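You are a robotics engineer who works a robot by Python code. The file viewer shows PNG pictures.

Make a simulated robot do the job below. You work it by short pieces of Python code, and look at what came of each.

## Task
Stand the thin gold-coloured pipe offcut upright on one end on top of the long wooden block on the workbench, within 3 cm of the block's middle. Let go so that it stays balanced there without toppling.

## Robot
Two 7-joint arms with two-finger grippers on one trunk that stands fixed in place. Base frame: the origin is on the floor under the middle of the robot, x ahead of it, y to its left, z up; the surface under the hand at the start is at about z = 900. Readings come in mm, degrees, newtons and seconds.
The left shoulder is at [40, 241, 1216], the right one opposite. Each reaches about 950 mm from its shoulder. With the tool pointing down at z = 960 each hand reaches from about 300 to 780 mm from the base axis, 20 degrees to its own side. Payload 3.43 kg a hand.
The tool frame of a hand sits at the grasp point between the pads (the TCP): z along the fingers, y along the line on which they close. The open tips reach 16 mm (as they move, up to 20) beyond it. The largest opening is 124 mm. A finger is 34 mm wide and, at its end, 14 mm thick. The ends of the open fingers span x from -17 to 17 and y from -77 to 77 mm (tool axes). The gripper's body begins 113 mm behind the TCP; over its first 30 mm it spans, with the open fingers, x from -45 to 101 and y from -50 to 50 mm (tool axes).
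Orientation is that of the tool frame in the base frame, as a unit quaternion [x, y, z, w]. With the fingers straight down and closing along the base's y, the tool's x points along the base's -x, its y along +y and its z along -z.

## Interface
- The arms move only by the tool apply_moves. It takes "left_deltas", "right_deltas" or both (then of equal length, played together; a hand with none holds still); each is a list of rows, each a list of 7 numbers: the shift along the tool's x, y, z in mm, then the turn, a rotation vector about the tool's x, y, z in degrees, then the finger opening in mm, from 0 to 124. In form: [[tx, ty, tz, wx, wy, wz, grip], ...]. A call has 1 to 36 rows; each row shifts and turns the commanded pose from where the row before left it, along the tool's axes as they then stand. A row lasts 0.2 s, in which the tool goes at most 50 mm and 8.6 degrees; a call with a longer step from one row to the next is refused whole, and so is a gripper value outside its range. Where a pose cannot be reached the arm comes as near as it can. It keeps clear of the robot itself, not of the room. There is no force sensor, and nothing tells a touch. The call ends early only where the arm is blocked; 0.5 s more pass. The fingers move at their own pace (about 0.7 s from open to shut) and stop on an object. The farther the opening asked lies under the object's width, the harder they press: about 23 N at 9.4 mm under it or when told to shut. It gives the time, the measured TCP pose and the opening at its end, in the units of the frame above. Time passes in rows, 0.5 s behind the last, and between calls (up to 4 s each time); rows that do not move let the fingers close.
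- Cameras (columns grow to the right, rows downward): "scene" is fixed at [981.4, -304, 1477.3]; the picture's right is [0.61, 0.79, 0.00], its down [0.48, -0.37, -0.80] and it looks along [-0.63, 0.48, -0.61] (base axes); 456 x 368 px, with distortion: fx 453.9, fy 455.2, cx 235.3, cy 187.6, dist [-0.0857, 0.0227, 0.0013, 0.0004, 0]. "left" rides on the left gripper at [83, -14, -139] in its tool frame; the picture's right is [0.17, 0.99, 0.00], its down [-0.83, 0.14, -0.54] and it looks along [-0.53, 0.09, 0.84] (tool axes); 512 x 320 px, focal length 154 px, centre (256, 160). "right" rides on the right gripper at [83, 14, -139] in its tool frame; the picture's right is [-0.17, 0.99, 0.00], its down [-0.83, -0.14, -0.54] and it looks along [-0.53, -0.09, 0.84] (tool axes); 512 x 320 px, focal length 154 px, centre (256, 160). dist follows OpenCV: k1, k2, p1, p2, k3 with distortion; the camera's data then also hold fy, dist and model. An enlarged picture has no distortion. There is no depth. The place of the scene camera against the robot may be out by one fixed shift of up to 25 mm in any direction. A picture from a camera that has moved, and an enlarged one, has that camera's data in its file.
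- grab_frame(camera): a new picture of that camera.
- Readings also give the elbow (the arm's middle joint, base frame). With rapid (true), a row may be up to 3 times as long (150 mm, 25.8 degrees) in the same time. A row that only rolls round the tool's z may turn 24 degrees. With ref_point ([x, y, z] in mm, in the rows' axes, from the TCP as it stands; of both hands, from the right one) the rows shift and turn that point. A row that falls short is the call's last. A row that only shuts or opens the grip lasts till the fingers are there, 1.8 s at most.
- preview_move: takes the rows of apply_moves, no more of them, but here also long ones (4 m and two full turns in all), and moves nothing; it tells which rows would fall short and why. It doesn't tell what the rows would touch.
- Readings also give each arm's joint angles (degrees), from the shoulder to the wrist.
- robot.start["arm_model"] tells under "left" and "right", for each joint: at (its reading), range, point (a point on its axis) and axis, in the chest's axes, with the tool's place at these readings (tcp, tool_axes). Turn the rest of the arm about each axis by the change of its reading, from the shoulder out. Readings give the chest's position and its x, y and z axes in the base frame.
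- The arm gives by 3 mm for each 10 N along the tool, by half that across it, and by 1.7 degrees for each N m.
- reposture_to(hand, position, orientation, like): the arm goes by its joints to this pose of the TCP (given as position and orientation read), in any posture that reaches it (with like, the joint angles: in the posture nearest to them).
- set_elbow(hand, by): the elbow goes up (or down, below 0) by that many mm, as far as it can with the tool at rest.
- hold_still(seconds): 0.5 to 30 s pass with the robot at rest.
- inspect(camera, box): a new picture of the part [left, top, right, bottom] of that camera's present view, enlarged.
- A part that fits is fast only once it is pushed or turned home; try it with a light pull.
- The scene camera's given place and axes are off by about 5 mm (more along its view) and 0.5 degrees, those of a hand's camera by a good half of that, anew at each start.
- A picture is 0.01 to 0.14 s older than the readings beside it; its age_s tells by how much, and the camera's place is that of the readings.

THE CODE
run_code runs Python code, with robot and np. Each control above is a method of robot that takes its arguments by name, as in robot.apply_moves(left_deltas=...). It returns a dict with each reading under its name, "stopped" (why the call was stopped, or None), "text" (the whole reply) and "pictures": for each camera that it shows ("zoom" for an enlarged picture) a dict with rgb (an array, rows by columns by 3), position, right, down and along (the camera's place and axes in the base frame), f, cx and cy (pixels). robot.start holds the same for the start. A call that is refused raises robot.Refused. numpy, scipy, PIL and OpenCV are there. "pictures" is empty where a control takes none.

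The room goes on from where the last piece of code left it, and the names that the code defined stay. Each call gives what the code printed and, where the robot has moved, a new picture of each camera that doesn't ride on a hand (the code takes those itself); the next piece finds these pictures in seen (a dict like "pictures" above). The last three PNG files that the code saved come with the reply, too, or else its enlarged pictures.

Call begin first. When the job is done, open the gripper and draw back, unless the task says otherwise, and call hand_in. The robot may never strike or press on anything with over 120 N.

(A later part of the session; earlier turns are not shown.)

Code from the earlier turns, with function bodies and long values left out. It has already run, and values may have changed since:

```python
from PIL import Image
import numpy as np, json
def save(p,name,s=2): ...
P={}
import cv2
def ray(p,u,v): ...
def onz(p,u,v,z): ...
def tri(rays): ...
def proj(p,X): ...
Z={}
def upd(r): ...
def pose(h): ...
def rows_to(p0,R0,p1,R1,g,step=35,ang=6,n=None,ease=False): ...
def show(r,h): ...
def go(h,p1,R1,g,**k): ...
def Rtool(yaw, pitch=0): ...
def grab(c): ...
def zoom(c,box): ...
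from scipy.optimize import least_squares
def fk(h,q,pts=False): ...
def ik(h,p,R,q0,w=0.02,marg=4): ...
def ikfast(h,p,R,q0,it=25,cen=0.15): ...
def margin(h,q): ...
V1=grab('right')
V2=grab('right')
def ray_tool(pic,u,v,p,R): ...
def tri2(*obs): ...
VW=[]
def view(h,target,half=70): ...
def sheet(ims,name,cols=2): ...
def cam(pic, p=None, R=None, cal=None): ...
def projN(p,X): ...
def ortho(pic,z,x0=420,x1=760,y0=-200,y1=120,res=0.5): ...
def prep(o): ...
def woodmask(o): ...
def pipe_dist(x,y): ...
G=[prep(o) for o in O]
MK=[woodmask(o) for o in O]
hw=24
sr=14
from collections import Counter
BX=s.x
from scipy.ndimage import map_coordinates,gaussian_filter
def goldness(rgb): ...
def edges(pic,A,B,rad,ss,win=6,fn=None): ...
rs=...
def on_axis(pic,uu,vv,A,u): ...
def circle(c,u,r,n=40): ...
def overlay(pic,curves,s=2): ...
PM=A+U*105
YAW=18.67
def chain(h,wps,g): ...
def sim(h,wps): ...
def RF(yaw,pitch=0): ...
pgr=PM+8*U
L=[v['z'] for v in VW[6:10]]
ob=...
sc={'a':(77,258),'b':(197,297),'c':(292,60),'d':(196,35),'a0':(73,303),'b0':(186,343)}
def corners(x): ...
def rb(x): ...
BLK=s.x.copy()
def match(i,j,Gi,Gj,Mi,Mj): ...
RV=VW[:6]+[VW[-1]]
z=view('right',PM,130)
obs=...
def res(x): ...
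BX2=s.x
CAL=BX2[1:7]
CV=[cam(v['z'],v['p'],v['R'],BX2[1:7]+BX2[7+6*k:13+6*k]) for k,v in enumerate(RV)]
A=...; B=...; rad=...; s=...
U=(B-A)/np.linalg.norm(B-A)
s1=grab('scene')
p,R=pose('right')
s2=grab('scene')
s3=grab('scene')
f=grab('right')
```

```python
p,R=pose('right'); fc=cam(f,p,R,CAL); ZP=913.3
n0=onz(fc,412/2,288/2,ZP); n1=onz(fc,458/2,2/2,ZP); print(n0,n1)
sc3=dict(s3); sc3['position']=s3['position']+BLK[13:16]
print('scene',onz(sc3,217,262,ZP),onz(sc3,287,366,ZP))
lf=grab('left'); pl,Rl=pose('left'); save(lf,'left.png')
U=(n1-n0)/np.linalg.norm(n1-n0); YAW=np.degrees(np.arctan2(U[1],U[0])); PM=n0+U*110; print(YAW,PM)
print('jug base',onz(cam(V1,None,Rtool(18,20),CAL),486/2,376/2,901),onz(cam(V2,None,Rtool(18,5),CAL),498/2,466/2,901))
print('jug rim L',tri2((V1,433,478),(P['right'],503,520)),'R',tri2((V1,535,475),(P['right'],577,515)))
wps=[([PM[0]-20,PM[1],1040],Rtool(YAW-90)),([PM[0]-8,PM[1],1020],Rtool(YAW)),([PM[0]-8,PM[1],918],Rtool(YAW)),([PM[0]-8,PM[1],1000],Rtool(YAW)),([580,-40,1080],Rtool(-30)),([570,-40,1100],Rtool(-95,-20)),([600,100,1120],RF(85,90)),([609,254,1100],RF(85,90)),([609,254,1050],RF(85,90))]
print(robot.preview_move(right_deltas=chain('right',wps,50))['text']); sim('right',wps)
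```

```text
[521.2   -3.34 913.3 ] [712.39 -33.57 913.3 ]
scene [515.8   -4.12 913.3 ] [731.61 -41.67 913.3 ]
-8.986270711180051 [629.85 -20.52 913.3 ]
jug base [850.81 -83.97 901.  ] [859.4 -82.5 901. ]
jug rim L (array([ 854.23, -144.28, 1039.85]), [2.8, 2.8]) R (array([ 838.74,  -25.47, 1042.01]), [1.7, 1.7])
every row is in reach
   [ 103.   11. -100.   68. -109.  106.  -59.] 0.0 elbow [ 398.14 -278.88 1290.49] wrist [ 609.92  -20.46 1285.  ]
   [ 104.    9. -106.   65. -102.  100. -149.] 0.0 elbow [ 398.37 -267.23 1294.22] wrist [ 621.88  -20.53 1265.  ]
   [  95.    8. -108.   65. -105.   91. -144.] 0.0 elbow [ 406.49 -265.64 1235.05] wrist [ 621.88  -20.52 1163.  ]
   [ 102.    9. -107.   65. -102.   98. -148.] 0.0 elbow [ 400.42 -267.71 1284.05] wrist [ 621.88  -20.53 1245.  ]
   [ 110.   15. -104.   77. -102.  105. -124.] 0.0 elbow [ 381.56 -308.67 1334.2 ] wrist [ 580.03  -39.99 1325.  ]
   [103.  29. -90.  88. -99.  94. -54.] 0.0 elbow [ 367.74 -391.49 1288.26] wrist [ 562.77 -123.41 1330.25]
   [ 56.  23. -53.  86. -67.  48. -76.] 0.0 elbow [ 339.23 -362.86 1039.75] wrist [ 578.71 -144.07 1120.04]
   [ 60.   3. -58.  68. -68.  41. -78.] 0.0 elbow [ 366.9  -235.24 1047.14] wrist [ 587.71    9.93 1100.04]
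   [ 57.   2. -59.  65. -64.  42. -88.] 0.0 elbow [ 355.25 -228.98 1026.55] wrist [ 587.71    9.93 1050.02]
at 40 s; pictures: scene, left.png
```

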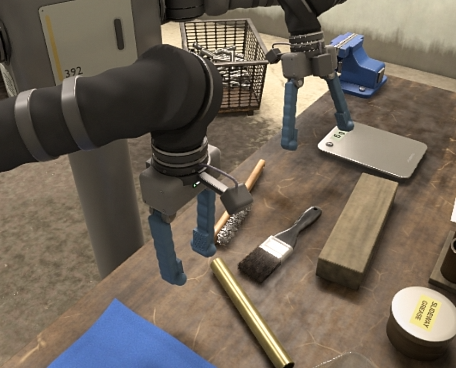

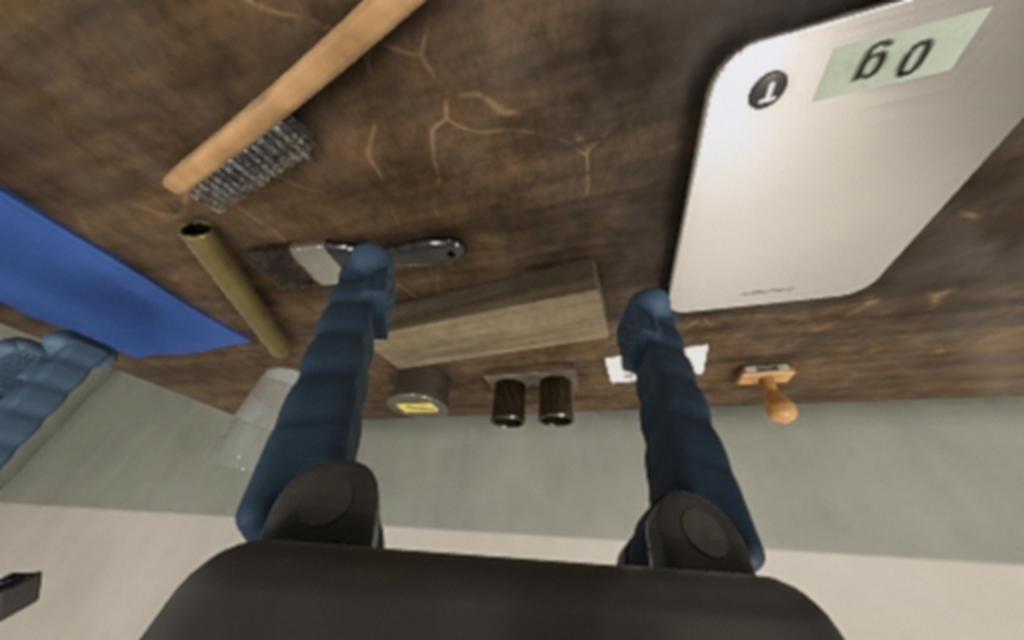

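```python
r=go('right',[590,-40,1040],Rtool(YAW-90),44,step=30,ang=8)
pgr=PM-8*U
r=go('right',[pgr[0],pgr[1],1010],Rtool(YAW),44,step=30,ang=8)
z=view('right',PM,130); save(z,'zr.png')
def fit_flat(v,A,B,zp=ZP):
    c=cam(v['z'],v['p'],v['R'],CAL)
    for win in [14,5]:
        E=edges(c,A,B,12.7,np.linspace(.04,.94,40),win); RY=[ray(c,*e) for e in E]
        def f(x):
            a=np.array([A[0],x[0],zp]);b=np.array([B[0],x[1],zp]);u=b-a
            return [abs((o-a)@np.cross(u,d))/np.linalg.norm(np.cross(u,d))-x[2] for o,d in RY]
        s=least_squares(f,[A[1],B[1],12.7],loss='cauchy',f_scale=.4)
        A=np.array([A[0],s.x[0],zp]);B=np.array([B[0],s.x[1],zp])
    u=(B-A)/np.linalg.norm(B-A)
    print(A,B,s.x[2],len(E),np.median(abs(s.fun)),'yaw',np.degrees(np.arctan2(u[1],u[0])))
    return A,B,u,c
A,B,U,c=fit_flat(VW[-1],n0,n0+U*220)
Image.fromarray(overlay(c,[circle(A,U,12.6),circle(A+220*U,U,12.6)])).save('zr.png')
```

```text
right t 41.8 stopped None pos [ 589.1  -41.1 1039.2] w 43.3 
 axes x,y,z [[0.152, 0.988, -0.006], [0.988, -0.152, 0.0], [-0.0, -0.006, -1.0]] 
 joints [94.1, 15.9, -85.2, 75.9, -128.5, 119.7, -61.6] elbow [399.2, -309.8, 1242.0]
right t 44.7 stopped None pos [ 623.4  -19.9 1011.9] w 43.3 
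 axes x,y,z [[-0.987, 0.161, 0.0], [0.161, 0.987, 0.0], [0.0, 0.0, -1.0]] 
 joints [97.4, 9.6, -96.4, 64.3, -115.5, 107.5, -151.0] elbow [403.1, -273.2, 1259.3]
  target px [257.35 128.43]
[521.2   -3.13 913.3 ] [738.5  -38.16 913.3 ] 13.059483218145978 80 0.2270078742344328 yaw -9.157561058027573
at 45 s; pictures: scene, zr.png
```

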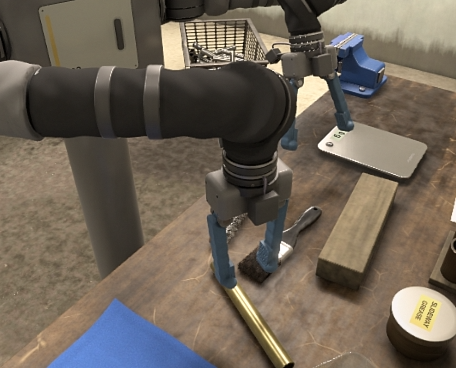

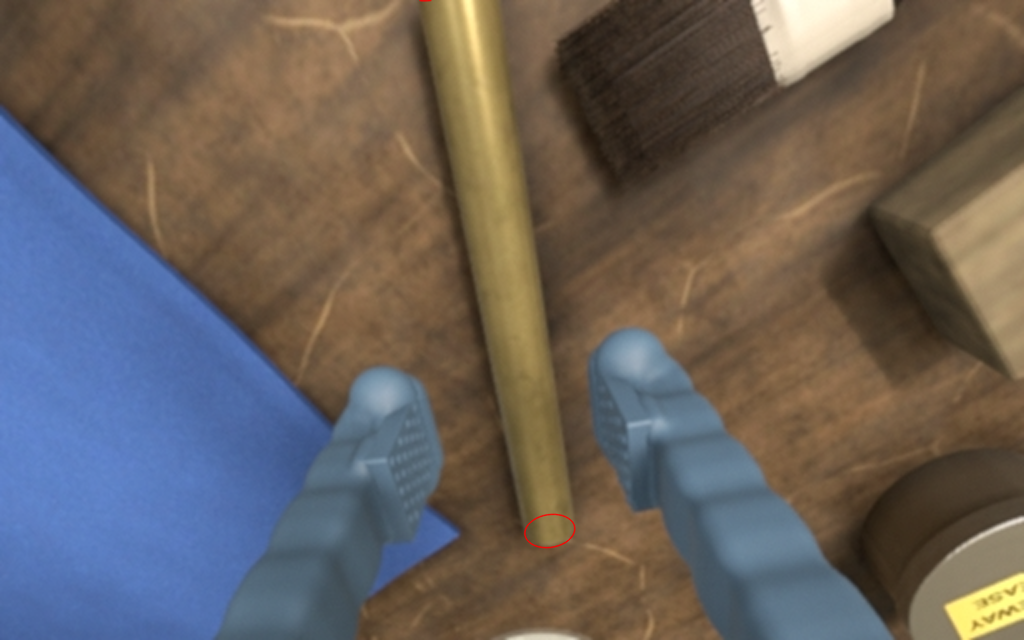

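```python
YAW=np.degrees(np.arctan2(U[1],U[0])); PM=A+U*110; pgr=PM-7*U; print(pgr)
r=go('right',[pgr[0],pgr[1],955],Rtool(YAW),46,ease=True,step=12)
z=view('right',PM,130)
A2,B2,U2,c=fit_flat(VW[-1],A,B)
p,R=pose('right'); print('pipe mid in tool',R.inv().apply(A2+110*U2-p),R.inv().apply(U2))
Image.fromarray(overlay(c,[circle(A2,U2,12.6),circle(A2+220*U2,U2,12.6)])).save('zr.png')
```

```text
[622.88 -19.52 913.3 ]
right t 46.8 stopped None pos [623.7 -20.5 953.7] w 46.1 
 axes x,y,z [[-0.987, 0.161, 0.0], [0.161, 0.987, 0.0], [0.0, 0.0, -1.0]] 
 joints [91.5, 9.7, -95.8, 64.5, -118.6, 103.5, -148.5] elbow [405.0, -272.1, 1220.2]
  target px [257.67 144.62]
[521.2  -3.7 913.3] [738.5  -38.48 913.3 ] 12.928678753180481 75 0.26316909626125984 yaw -9.095015792233243
pipe mid in tool [-6.16  0.21 40.4 ] [-1.  0.  0.]
at 47 s; pictures: scene, zr.png
```

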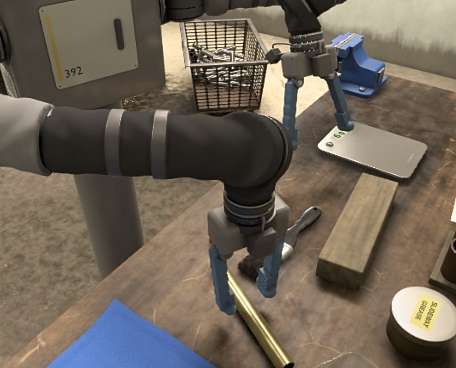

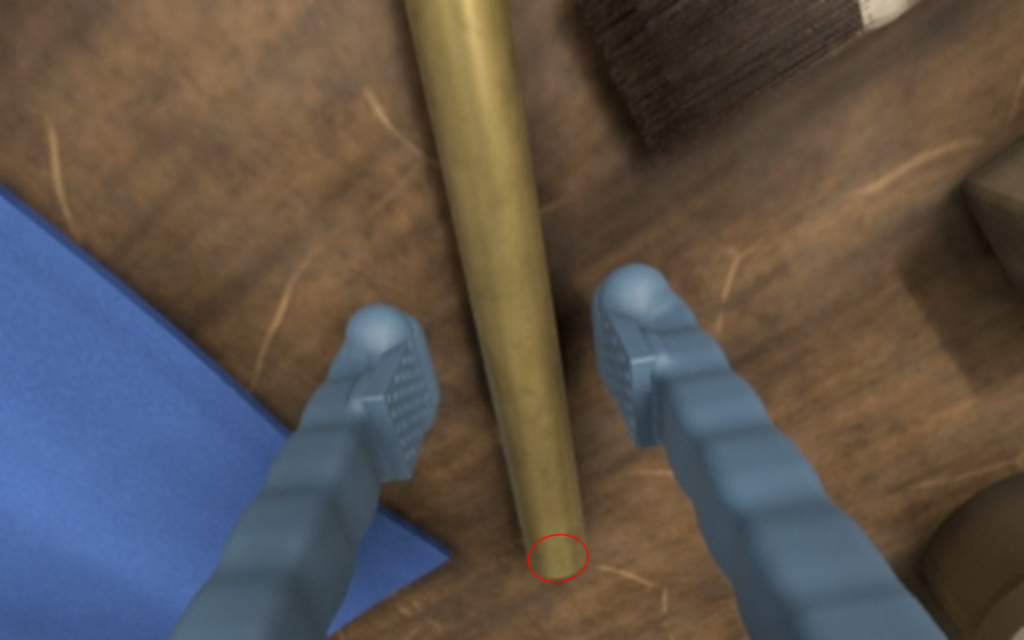

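```python
def rel(h,rows):
    r=upd(robot.apply_moves(**{h+'_deltas':[list(map(float,x)) for x in rows]})); return r
r=rel('right',[[0,0,7,0,0,0,46]]*4+[[0,0,0,0,0,0,46]]); show(r,'right')
p,R=pose('right'); c=projN(sc3,p+[0,0,30]); box=[c[0]-38,c[1]-31,c[0]+38,c[1]+31]
def blue(z):
    a=z['rgb'].astype(np.float32); return cv2.GaussianBlur(np.clip((a[...,2]-a[...,0])/(a.mean(2)+10)*4+.3,0,1),(0,0),1.5)
def shift(a,b):
    W=np.eye(2,3,dtype=np.float32)
    _,W=cv2.findTransformECC(a,b,W,cv2.MOTION_TRANSLATION,(3,100,1e-6)); return W[:,2]
z0=zoom('scene',box); zprev=z0
zc=dict(z0); zc['position']=z0['position']+BLK[13:16]
per=projN(zc,p+[0,0,29])-projN(zc,p+[0,0,30]); print('px per mm',per)
tot=0
for k in range(6):
    r=rel('right',[[0,0,1.5,0,0,0,46],[0,0,0,0,0,0,46]]); tot+=1.5
    z=zoom('scene',box); d=shift(blue(zprev),blue(z)); mm=d@per/(per@per); zprev=z
    print(tot,r['right_position'],'moved',round(float(mm),2),d)
    if mm<0.8: break
sheet([z0['rgb'],z['rgb']],'sheet.png')
save(zoom('right',[196,100,316,200]),'zr.png')
```

```text
right t 48.6 stopped None pos [621.6 -19.5 925.9] w 46.1 
 axes x,y,z [[-0.987, 0.161, 0.0], [0.161, 0.987, 0.0], [0.0, 0.0, -1.0]] 
 joints [89.0, 9.5, -96.3, 64.2, -119.2, 100.9, -147.2] elbow [409.4, -269.1, 1206.4]
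px per mm [-0.08  2.67]
1.5 [623.3, -18.4, 924.7] moved 0.62 [-0.05  1.66]
at 49 s; pictures: scene, sheet.png, zr.png
```

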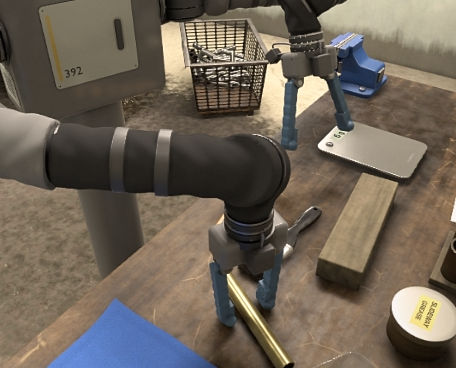

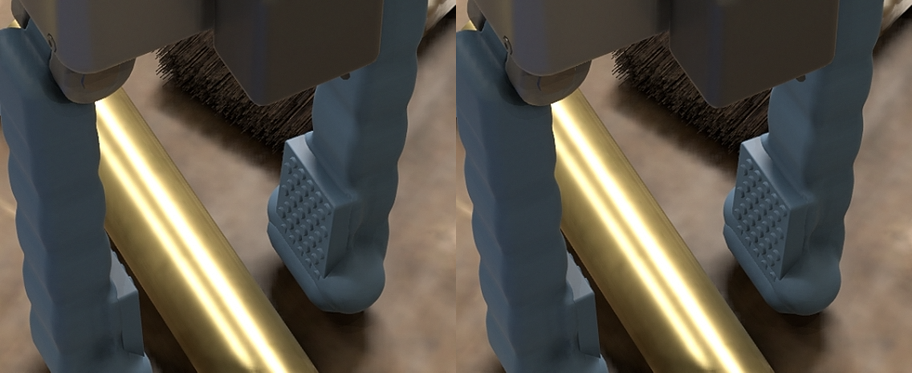

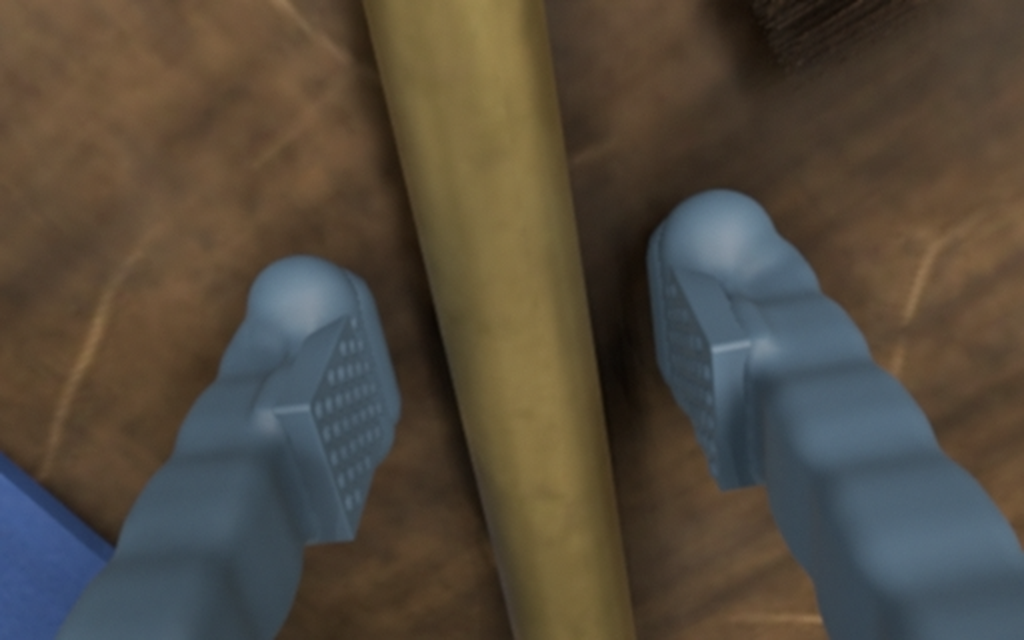

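```python
cum=0.62;low=0
for k in range(6):
    r=rel('right',[[0,0,1.5,0,0,0,46],[0,0,0,0,0,0,46]]); tot+=1.5
    z=zoom('scene',box); d=shift(blue(zprev),blue(z)); mm=d@per/(per@per); zprev=z; cum+=mm
    print(tot,r['right_position'],'moved',round(float(mm),2),'cum',round(float(cum),2),d)
    if mm<0.7: break
sheet([z0['rgb'],z['rgb']],'sheet.png')
```

```text
3.0 [624.3, -19.5, 922.6] moved 3.84 cum 4.46 [ 0.08 10.26]
4.5 [624.5, -19.7, 922.9] moved -0.09 cum 4.37 [ 0.17 -0.23]
at 50 s; pictures: scene, sheet.png
```

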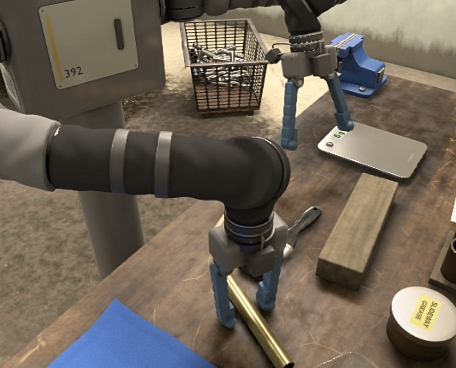

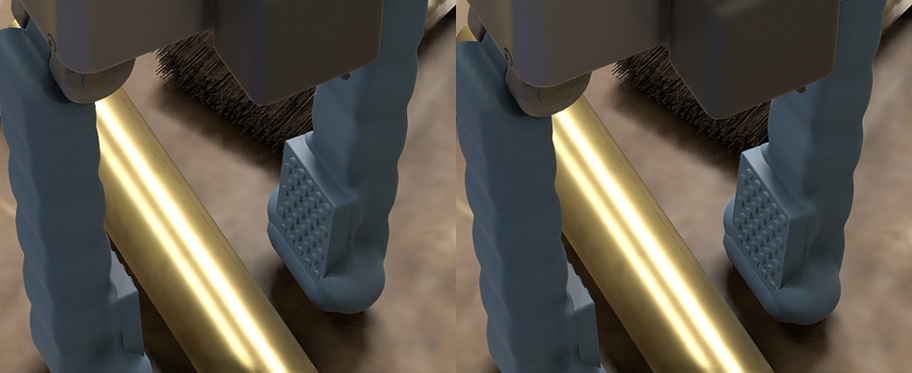

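```python
for k in range(4):
    r=rel('right',[[0,0,1.5,0,0,0,46],[0,0,0,0,0,0,46]]); tot+=1.5
    z=zoom('scene',box); d=shift(blue(zprev),blue(z)); mm=d@per/(per@per); zprev=z; cum+=mm
    print(tot,r['right_position'],'moved',round(float(mm),2),'cum',round(float(cum),2),d)
    if tot-cum>1.8: break
sheet([z0['rgb'],z['rgb']],'sheet.png')
```

```text
6.0 [623.5, -18.4, 920.3] moved 2.27 cum 6.64 [-0.24  6.07]
7.5 [623.5, -18.3, 920.0] moved 0.48 cum 7.12 [0.07 1.28]
9.0 [623.5, -18.3, 920.0] moved -0.04 cum 7.08 [-0.33 -0.12]
at 52 s; pictures: scene, sheet.png
```

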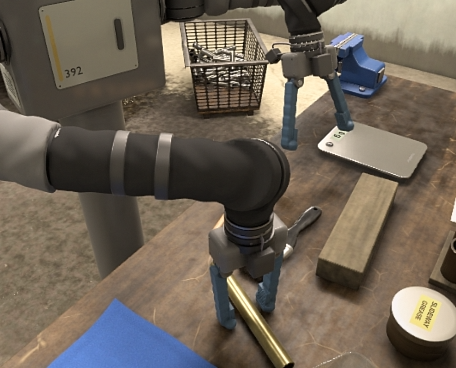

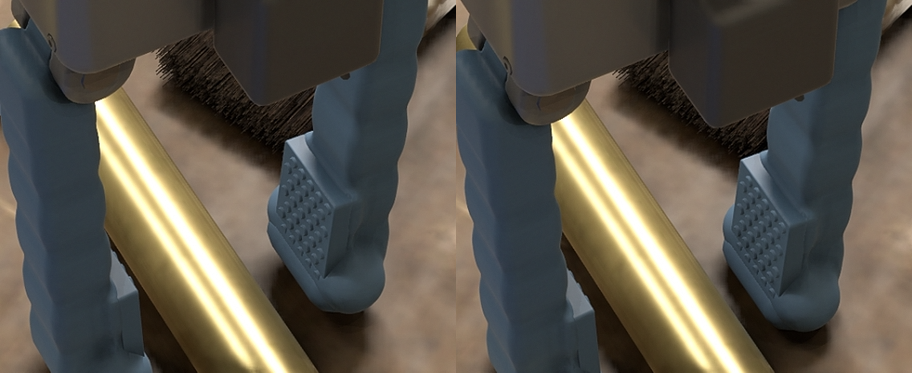

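```python
r=rel('right',[[0,0,-3,0,0,0,46],[0,0,0,0,0,0,46]]); print(r['right_position'])
r=rel('right',[[0,0,0,0,0,0,g] for g in [38,32,28,24,20,14,8,0,0]]); show(r,'right')
upd(robot.hold_still(seconds=0.6))
z=zoom('scene',box); save(z,'zs.png'); save(zoom('right',[196,100,316,200]),'zr.png')
```

```text
[623.5, -21.1, 919.9]
right t 55.4 stopped None pos [622.6 -20.1 920.1] w 24.3 
 axes x,y,z [[-0.988, 0.156, -0.003], [0.155, 0.988, 0.008], [0.005, 0.008, -1.0]] 
 joints [88.5, 10.1, -96.3, 64.9, -119.3, 99.8, -146.9] elbow [405.7, -276.7, 1202.7]
at 56 s; pictures: scene, zs.png, zr.png
```

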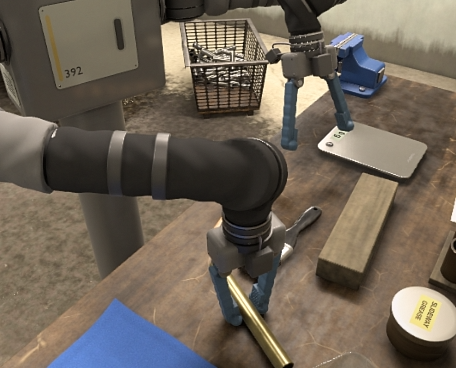

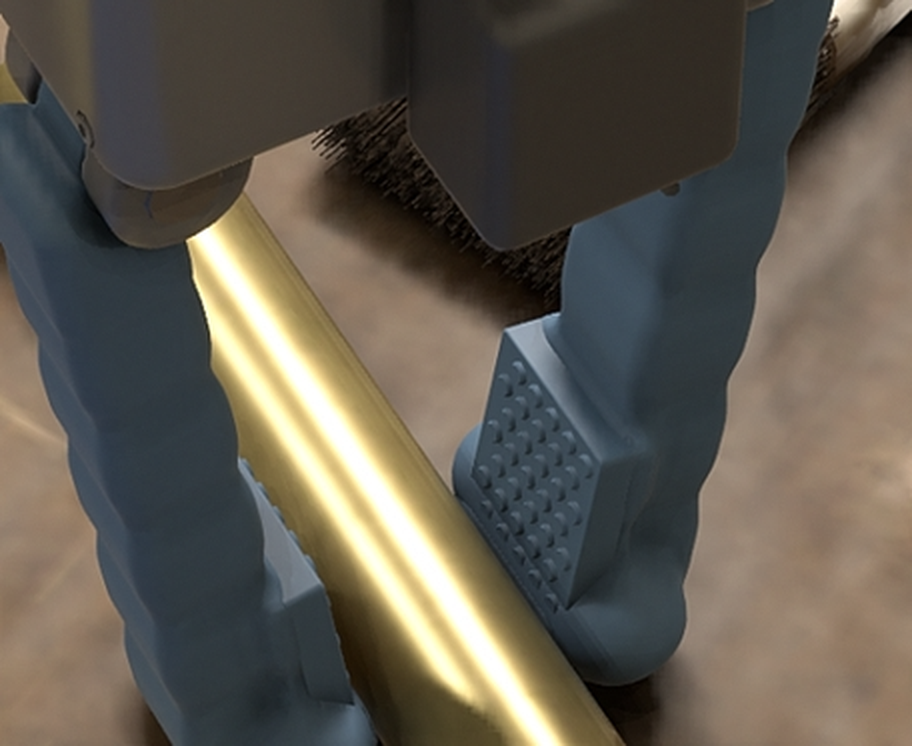

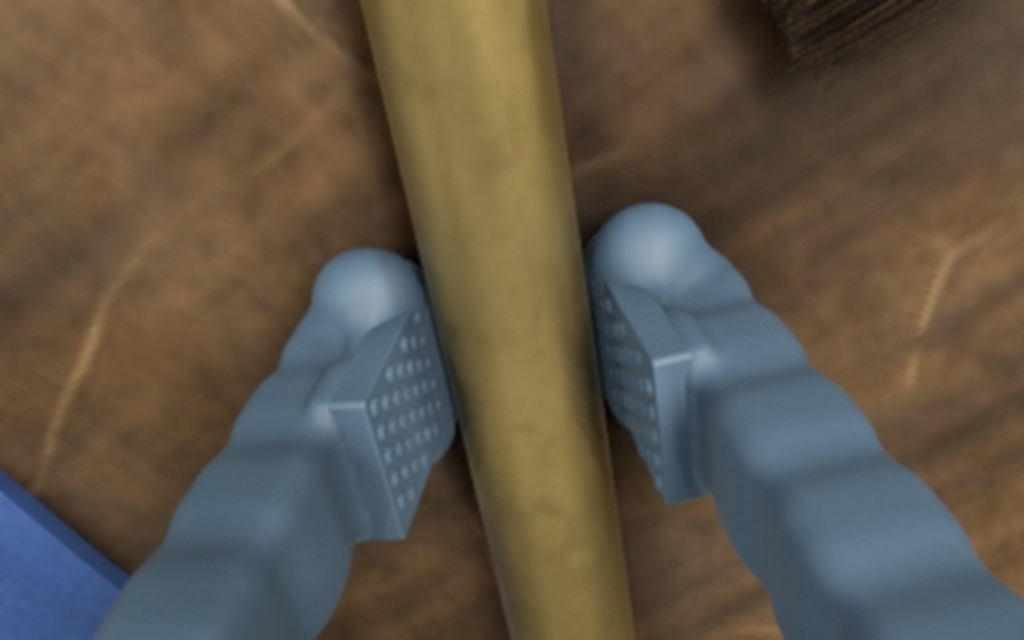

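```python
H0=zoom('right',[156,30,356,290])
r=rel('right',[[0,0,-d,0,0,0,0] for d in [2,4,6,7,6]]); show(r,'right')
upd(robot.hold_still(seconds=1.0))
H1=zoom('right',[156,30,356,290])
sheet([H0['rgb'],H1['rgb']],'sheet.png',1)
save(zoom('scene',[170,220,330,368]),'zs.png')
```

```text
right t 57.4 stopped None pos [621.7 -19.1 945. ] w 24.3 
 axes x,y,z [[-0.988, 0.154, -0.003], [0.154, 0.988, 0.008], [0.005, 0.008, -1.0]] 
 joints [90.9, 10.3, -96.2, 65.7, -118.3, 101.7, -147.5] elbow [406.4, -276.1, 1215.8]
at 58 s; pictures: scene, sheet.png, zs.png
```

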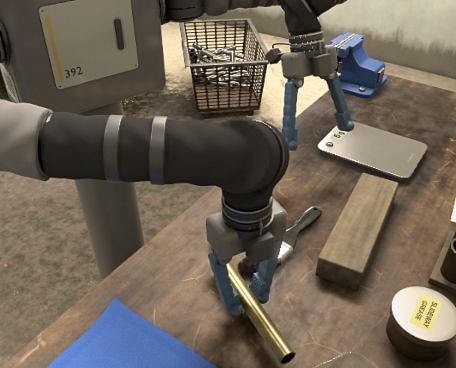

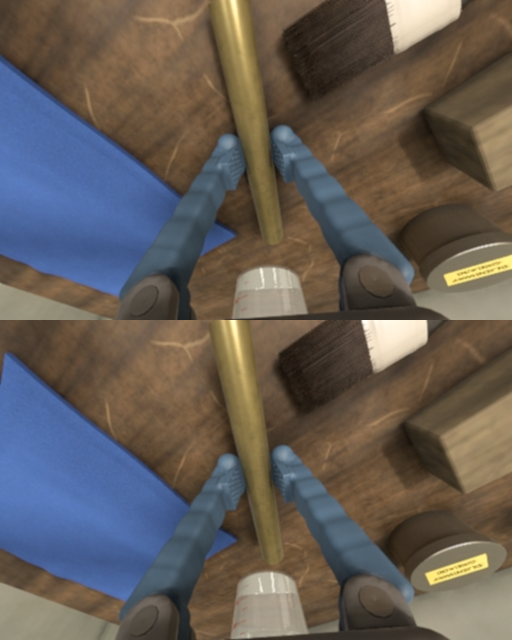

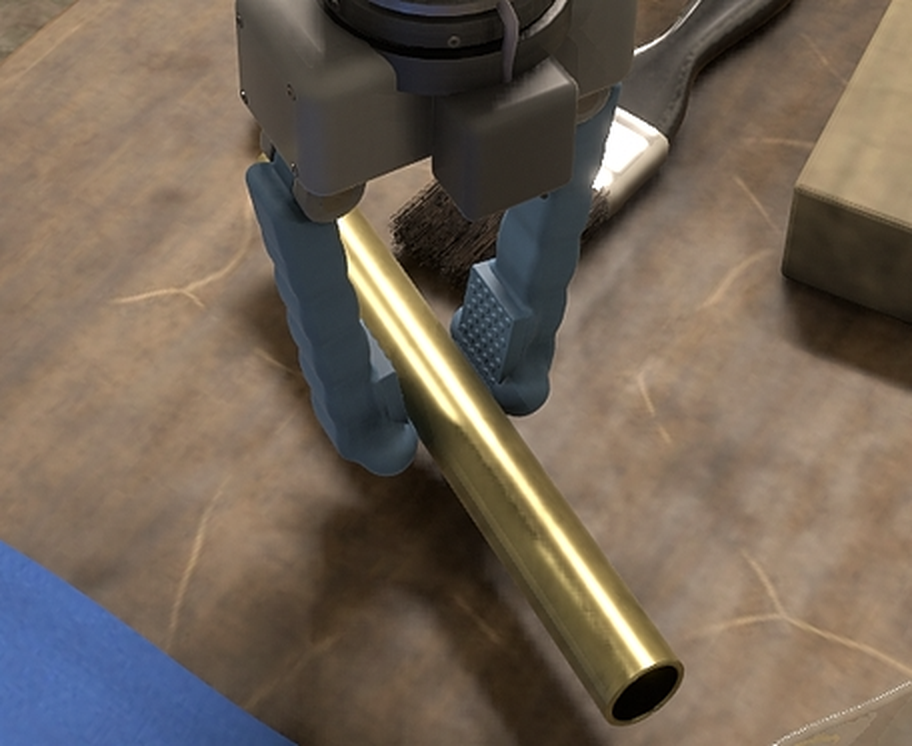

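```python
wps=[([610,-18,1010],Rtool(YAW)),([580,-35,1080],Rtool(-45)),([570,-40,1100],Rtool(-95,-20)),([595,100,1120],RF(85,90))]
t=robot.preview_move(right_deltas=chain('right',wps,0))['text']; print(t)
for p1,R1 in wps[:3]:
    r=go('right',p1,R1,0,ease=True,step=16,ang=4)
H2=zoom('right',[156,30,356,290]); sheet([H1['rgb'],H2['rgb']],'sheet.png',1)
```

```text
every row is in reach
right t 60.0 stopped None pos [ 611.4  -19.  1009.8] w 24.3 
 axes x,y,z [[-0.987, 0.161, 0.003], [0.161, 0.987, -0.008], [-0.005, -0.008, -1.0]] 
 joints [97.6, 10.6, -96.4, 67.9, -115.6, 107.6, -148.4] elbow [402.2, -277.5, 1261.0]
right t 62.3 stopped None pos [ 578.5  -37.2 1080.4] w 24.3 
 axes x,y,z [[-0.711, 0.703, -0.001], [0.703, 0.711, 0.003], [0.003, 0.001, -1.0]] 
 joints [101.9, 16.0, -90.6, 77.1, -118.7, 116.8, -112.8] elbow [396.3, -309.5, 1290.1]
right t 65.6 stopped None pos [ 570.2  -38.3 1099.2] w 24.3 
 axes x,y,z [[0.088, 0.935, 0.344], [0.996, -0.093, -0.001], [0.031, 0.343, -0.939]] 
 joints [88.9, 26.7, -70.1, 87.5, -119.6, 110.7, -58.8] elbow [378.4, -377.8, 1221.4]
at 66 s; pictures: scene, sheet.png
```

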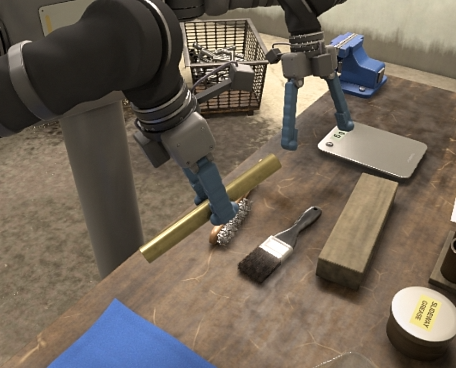

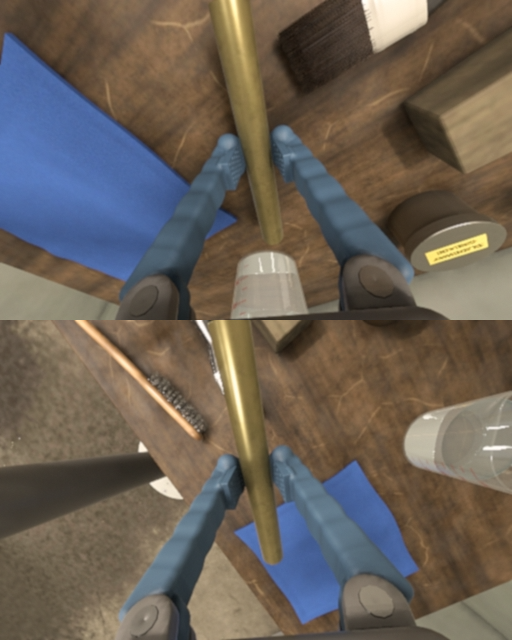

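```python
r=go('right',[595,100,1120],RF(85,90),0,ease=True,step=16,ang=3.5)
H3=zoom('right',[156,30,356,290]); sheet([H1['rgb'],H3['rgb']],'sheet.png',1)
save(grab('left'),'left.png')
```

```text
right t 70.1 stopped None pos [ 595.8  100.9 1120.3] w 24.3 
 axes x,y,z [[-0.006, 0.002, 1.0], [0.996, -0.094, 0.006], [0.094, 0.996, -0.002]] 
 joints [45.5, 12.9, -32.5, 87.1, -94.4, 64.3, -71.5] elbow [316.4, -306.3, 983.5]
at 70 s; pictures: scene, sheet.png, left.png
```

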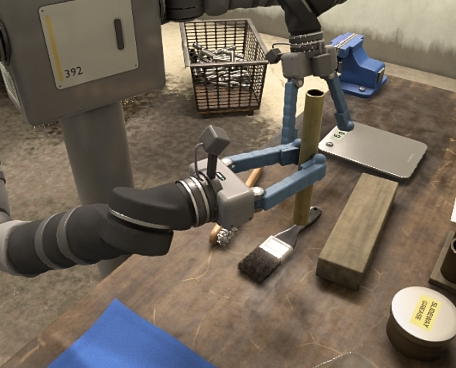

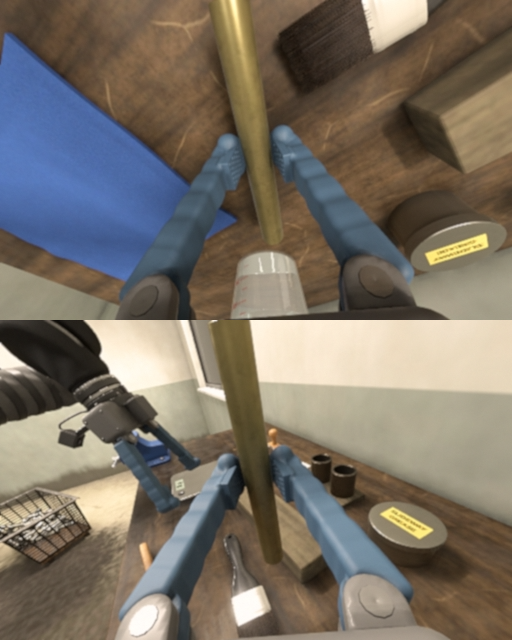

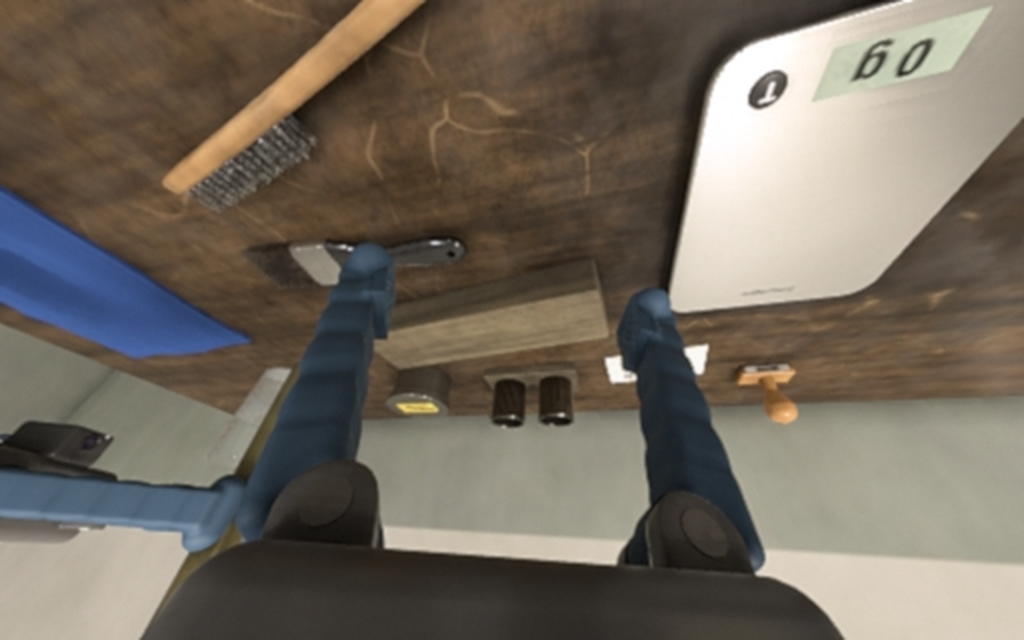

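```python
r=upd(robot.set_elbow(hand='right',by=60)); show(r,'right')
wps=[([608,246.5,1110],RF(85,90)),([608,246.5,1088],RF(85,90))]
print(robot.preview_move(right_deltas=chain('right',wps,0))['text'])
for p1,R1 in wps:
    r=go('right',p1,R1,0,ease=True,step=14,ang=3)
upd(robot.hold_still(seconds=0.6))
p,R=pose('right'); c=projN(sc3,p)
ZS=zoom('scene',[c[0]-110,c[1]-80,c[0]+90,c[1]+115]); save(ZS,'zs.png')
lf=grab('left'); c=projN(lf,p+[0,0,-50]); print(c)
ZL=zoom('left',[c[0]-120,c[1]-80,c[0]+120,c[1]+70]); save(ZL,'zl.png')
ZR=zoom('right',[206,130,326,250]); save(ZR,'zr.png')
```

```text
right t 71.3 stopped None pos [ 595.4  101.  1120. ] w 24.3 
 axes x,y,z [[-0.005, 0.001, 1.0], [0.996, -0.085, 0.005], [0.085, 0.996, -0.001]] 
 joints [55.6, 23.1, -51.9, 86.7, -68.4, 48.0, -75.3] elbow [336.0, -362.0, 1037.7]
every row is in reach
right t 74.0 stopped None pos [ 609.7  248.4 1110.7] w 24.3 
 axes x,y,z [[0.0, 0.0, 1.0], [0.996, -0.09, 0.0], [0.09, 0.996, 0.0]] 
 joints [60.0, 3.8, -56.8, 70.1, -71.6, 41.4, -75.4] elbow [367.3, -239.7, 1049.3]
right t 75.0 stopped None pos [ 605.   244.5 1087.1] w 24.3 
 axes x,y,z [[0.005, -0.005, 1.0], [0.996, -0.089, -0.005], [0.089, 0.996, 0.005]] 
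 joints [57.4, 3.9, -56.4, 69.9, -71.1, 41.8, -78.5] elbow [361.4, -238.7, 1030.3]
Traceback (most recent call last):
  File "code32", line 9, in <module>
    ZS=zoom('scene',[c[0]-110,c[1]-80,c[0]+90,c[1]+115]); save(ZS,'zs.png')
  File "code3", line 38, in zoom
    return robot.inspect(camera=c,box=[int(b) for b in box])['pictures']['zoom']
           ~~~~~~~~~~~~~^^^^^^^^^^^^^^^^^^^^^^^^^^^^^^^^^^^^
Refused: 461 is not a number from 0 to 456
at 76 s; pictures: scene
```

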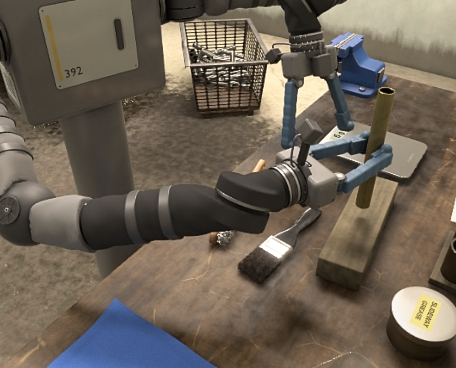

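```python
def shots():
    ZS=zoom('scene',[280,75,456,255]); ZL=zoom('left',[130,135,370,285]); ZR=zoom('right',[176,110,336,250])
    return ZS,ZL,ZR
ZS,ZL,ZR=shots()
p,R=pose('right'); pl,Rl=pose('left')
def cams3(ZS,ZL,ZR):
    p,R=pose('right'); pl,Rl=pose('left')
    a=dict(ZS); a['position']=ZS['position']+BLK[13:16]
    return a,cam(ZL,pl,Rl,BLK[7:13]),cam(ZR,p,R,CAL)
CS=cams3(ZS,ZL,ZR)
bot=p+R.apply([-116.5,0,7.5]); up=R.apply([1,0,0]); C=corners(BLK); mid=np.r_[BLK[:3]]
cur=[circle(bot,up,12.5),circle(bot+220*up,up,12.5),np.array([C[k] for k in 'abcda']),circle(mid,np.array([0,0,1.]),12.5)]
for n,c in zip(['zs','zl','zr'],CS): Image.fromarray(overlay(c,cur if n!='zr' else [cur[0]]+cur[2:])).save(n+'.png')
```

```text
at 76 s; pictures: zs.png, zl.png, zr.png
```

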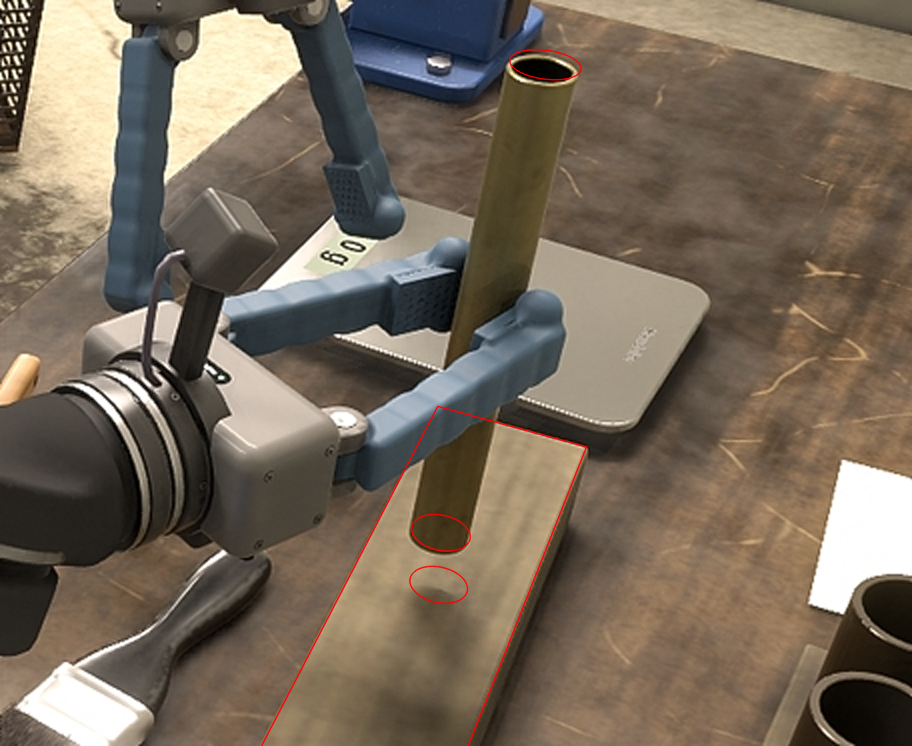

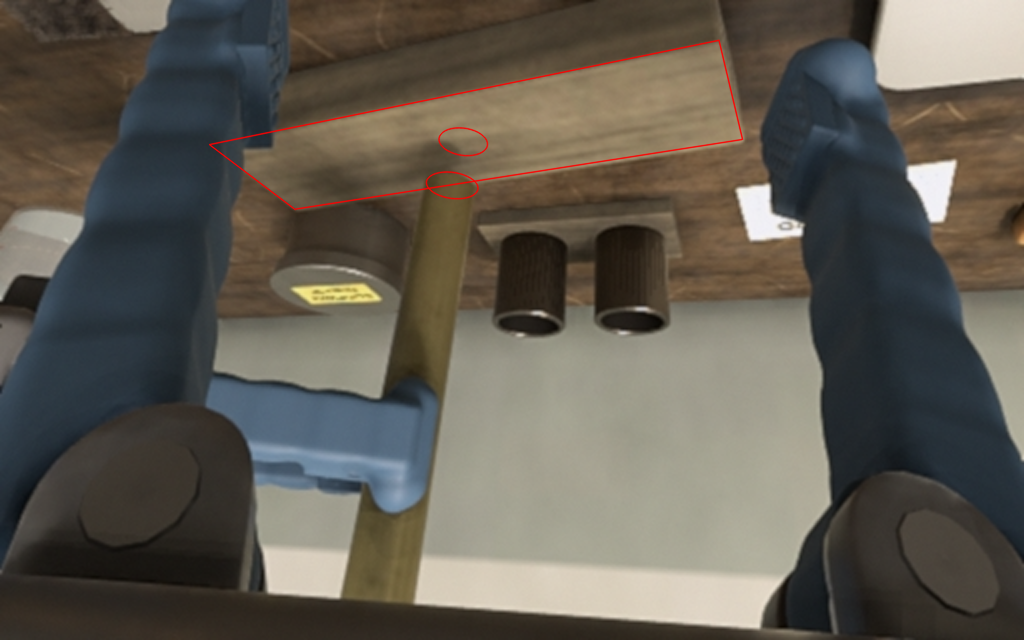

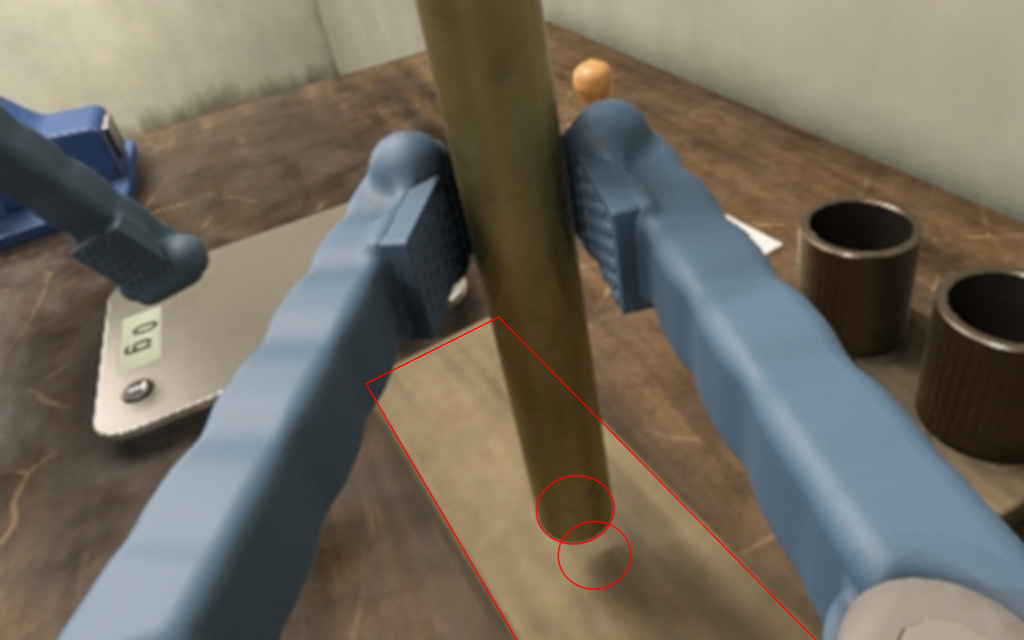

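```python
def edges2(pic,A,B,rad,ss,win=5):
    g=[gaussian_filter(pic['rgb'][...,k].astype(float),0.7) for k in range(3)]; out=[]; u=(B-A)/np.linalg.norm(B-A)
    for s in ss:
        X=A+(B-A)*s; n=np.cross(u,X-pic['position']); n/=np.linalg.norm(n); c=projN(pic,X)
        for sg in [-1,1]:
            e=projN(pic,X+sg*rad*n); t=projN(pic,X+u)-c; t/=np.linalg.norm(t); d=np.array([-t[1],t[0]]); d*=np.sign(d@(e-c))
            k=np.arange(-win,win+.01,.2); pts=e+k[:,None]*d; H,W=g[0].shape
            if pts.min()<2 or pts[:,0].max()>W-2 or pts[:,1].max()>H-2: continue
            pr=np.array([map_coordinates(gg,[pts[:,1]-.5,pts[:,0]-.5],order=1) for gg in g])
            q=(0.5*pr[0]+0.5*pr[1]-pr[2])/(pr.mean(0)+10); dp=-np.gradient(q); i=np.argmax(dp)
            if 1<i<len(k)-2 and dp[i]>0.006: out.append(pts[i])
    return out
def fit_up(cs,bot,top,spans):
    A,B=bot.copy(),top.copy()
    for win in [6,3]:
        E=[(k,e) for k,c in enumerate(cs) for e in edges2(c,A,B,12.5,spans[k],win)]; RY=[ray(cs[k],*e) for k,e in E]
        def f(x):
            a=np.r_[x[:2],A[2]];b=np.r_[x[2:4],B[2]];u=b-a
            return [abs((o-a)@np.cross(u,d))/np.linalg.norm(np.cross(u,d))-x[4] for o,d in RY]
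        s=least_squares(f,[*A[:2],*B[:2],12.5],loss='cauchy',f_scale=.4)
        A=np.r_[s.x[:2],A[2]];B=np.r_[s.x[2:4],B[2]]
    d=(B-A)/np.linalg.norm(B-A)
    print('bottom',A,'top',B,'r',round(s.x[4],2),'lean x,y deg',np.degrees(d[:2]),Counter(k for k,e in E),np.median(abs(s.fun)))
    return A,B
sp=[np.r_[np.linspace(.05,.25,12),np.linspace(.66,.95,20)],np.r_[np.linspace(.08,.42,20),np.linspace(.63,.73,10)],np.r_[np.linspace(.05,.3,12),np.linspace(.63,.72,10)]]
a,b=fit_up(CS[:2],bot,bot+220*up,sp); print('tool up',np.degrees(up[:2]),bot)
a,b=fit_up(CS,bot,bot+220*up,sp)
a,b=fit_up(CS[1:],bot,bot+220*up,sp[1:])
```

```text
bottom [605.23 251.53 970.42] top [ 606.81  248.86 1190.42] r 11.53 lean x,y deg [ 0.41 -0.69] Counter({0: 60, 1: 60}) 0.2343121496645031
tool up [ 0.16 -0.18] [605.23 252.53 970.42]
bottom [605.02 251.63 970.42] top [ 606.73  248.9  1190.42] r 11.58 lean x,y deg [ 0.45 -0.71] Counter({0: 60, 1: 60, 2: 31}) 0.21524833382108177
bottom [605.2  251.44 970.42] top [ 605.37  249.09 1190.42] r 11.46 lean x,y deg [ 0.04 -0.61] Counter({0: 60, 1: 35}) 0.20258711035186217
at 76 s; pictures: none, as the robot has not moved
```

```python
p,R=pose('right')
dv=R.inv().apply([3.2,3.2,-22]); dw=R.inv().apply([-0.45,-0.2,0])
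r=rel('right',[[*(dv*w),*(dw*w),0] for w in [.15,.25,.25,.2,.1,.05,0]]); show(r,'right')
def look():
    p,R=pose('right'); bot=p+R.apply([-116.5,0,7.5])
    c=projN(sc3,[609,254,950]); zb=zoom('scene',[c[0]-38,c[1]-31,c[0]+38,c[1]+31])
    c=projN(sc3,[609,254,1150]); zt=zoom('scene',[c[0]-38,c[1]-31,c[0]+38,c[1]+31])
    zl=zoom('left',[195,145,281,199])
    return zb,zt,zl
K0=look(); sheet([K0[0]['rgb'],K0[1]['rgb']],'sheet.png'); save(K0[2],'zl.png')
```

```text
right t 77.1 stopped None pos [ 608.7  248.8 1066. ] w 24.3 
 axes x,y,z [[0.0, 0.01, 1.0], [0.996, -0.088, 0.0], [0.088, 0.996, -0.01]] 
 joints [56.4, 2.8, -56.4, 67.2, -70.8, 42.9, -82.0] elbow [352.8, -231.8, 1028.8]
at 77 s; pictures: scene, sheet.png, zl.png
```

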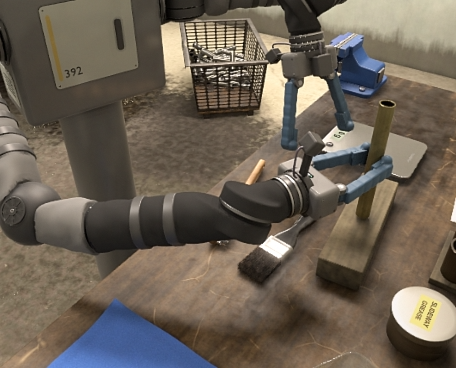

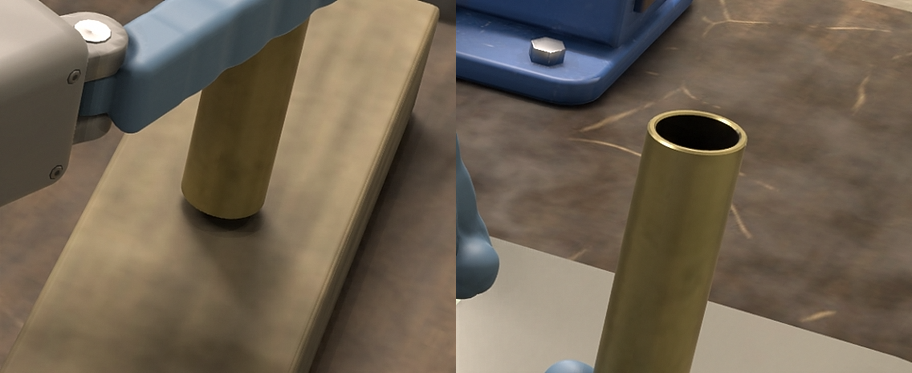

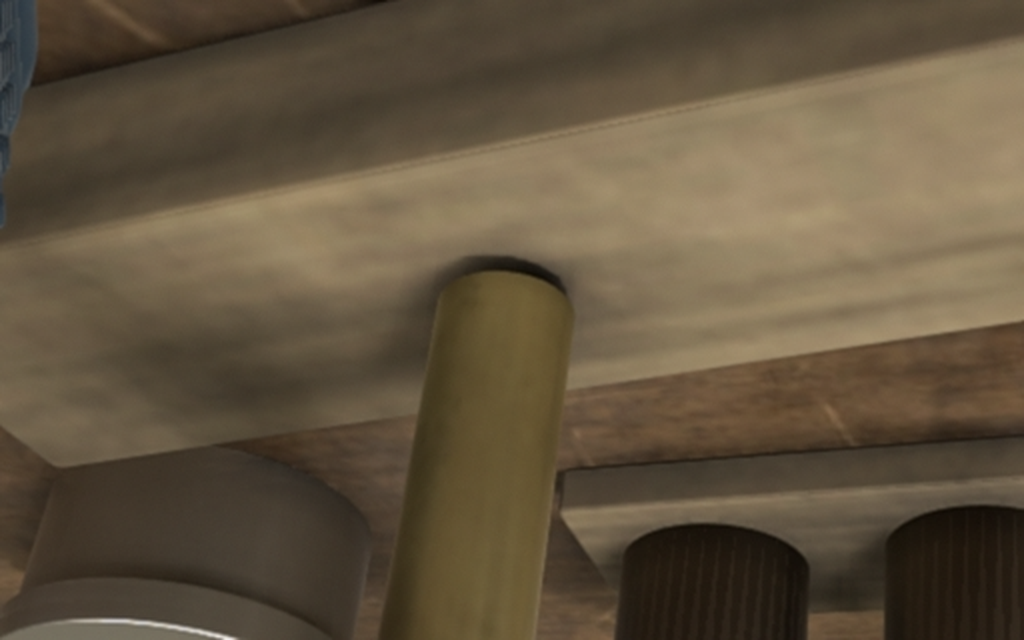

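```python
def track(a,b,box,sr=30):
    x0,y0,x1,y1=box; A_=a['rgb'].astype(np.float32).mean(2); B_=b['rgb'].astype(np.float32).mean(2)
    m=cv2.matchTemplate(B_[y0-sr:y1+sr,x0-sr:x1+sr],A_[y0:y1,x0:x1],cv2.TM_CCOEFF_NORMED); _,mx,_,(u,v)=cv2.minMaxLoc(m)
    du=0.5*(m[v,u-1]-m[v,u+1])/(m[v,u-1]-2*mx+m[v,u+1]); dv=0.5*(m[v-1,u]-m[v+1,u])/(m[v-1,u]-2*mx+m[v+1,u])
    return np.array([u+du-sr,v+dv-sr])
zc=dict(K0[1]); zc['position']=zc['position']+BLK[13:16]
per=projN(zc,[609,255,1168])-projN(zc,[609,255,1169]); print(per)
tot=0
p,R=pose('right'); dn=R.inv().apply([0,0,-1.5])
for k in range(7):
    r=rel('right',[[*dn,0,0,0,0],[0]*7]); tot+=1.5
    K=look(); d=track(K0[1],K[1],(190,108,294,160),40); cum=d@per/(per@per)
    print(tot,r['right_position'],'top sank',round(float(cum),2),d)
    if tot-cum>1.8: break
sheet([K[0]['rgb'],K[1]['rgb']],'sheet.png'); save(K[2],'zl.png')
```

```text
[-0.8   3.51]
1.5 [608.0, 247.6, 1064.1] top sank 2.42 [-3.96  8.04]
3.0 [608.0, 246.7, 1061.6] top sank 3.36 [-2.57 11.8 ]
4.5 [608.2, 248.2, 1061.2] top sank 4.4 [-4.34 15.26]
6.0 [608.6, 247.8, 1061.1] top sank 5.03 [-5.08 17.4 ]
7.5 [609.2, 247.7, 1061.7] top sank 5.34 [-6.28 18.28]
at 80 s; pictures: scene, sheet.png, zl.png
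```

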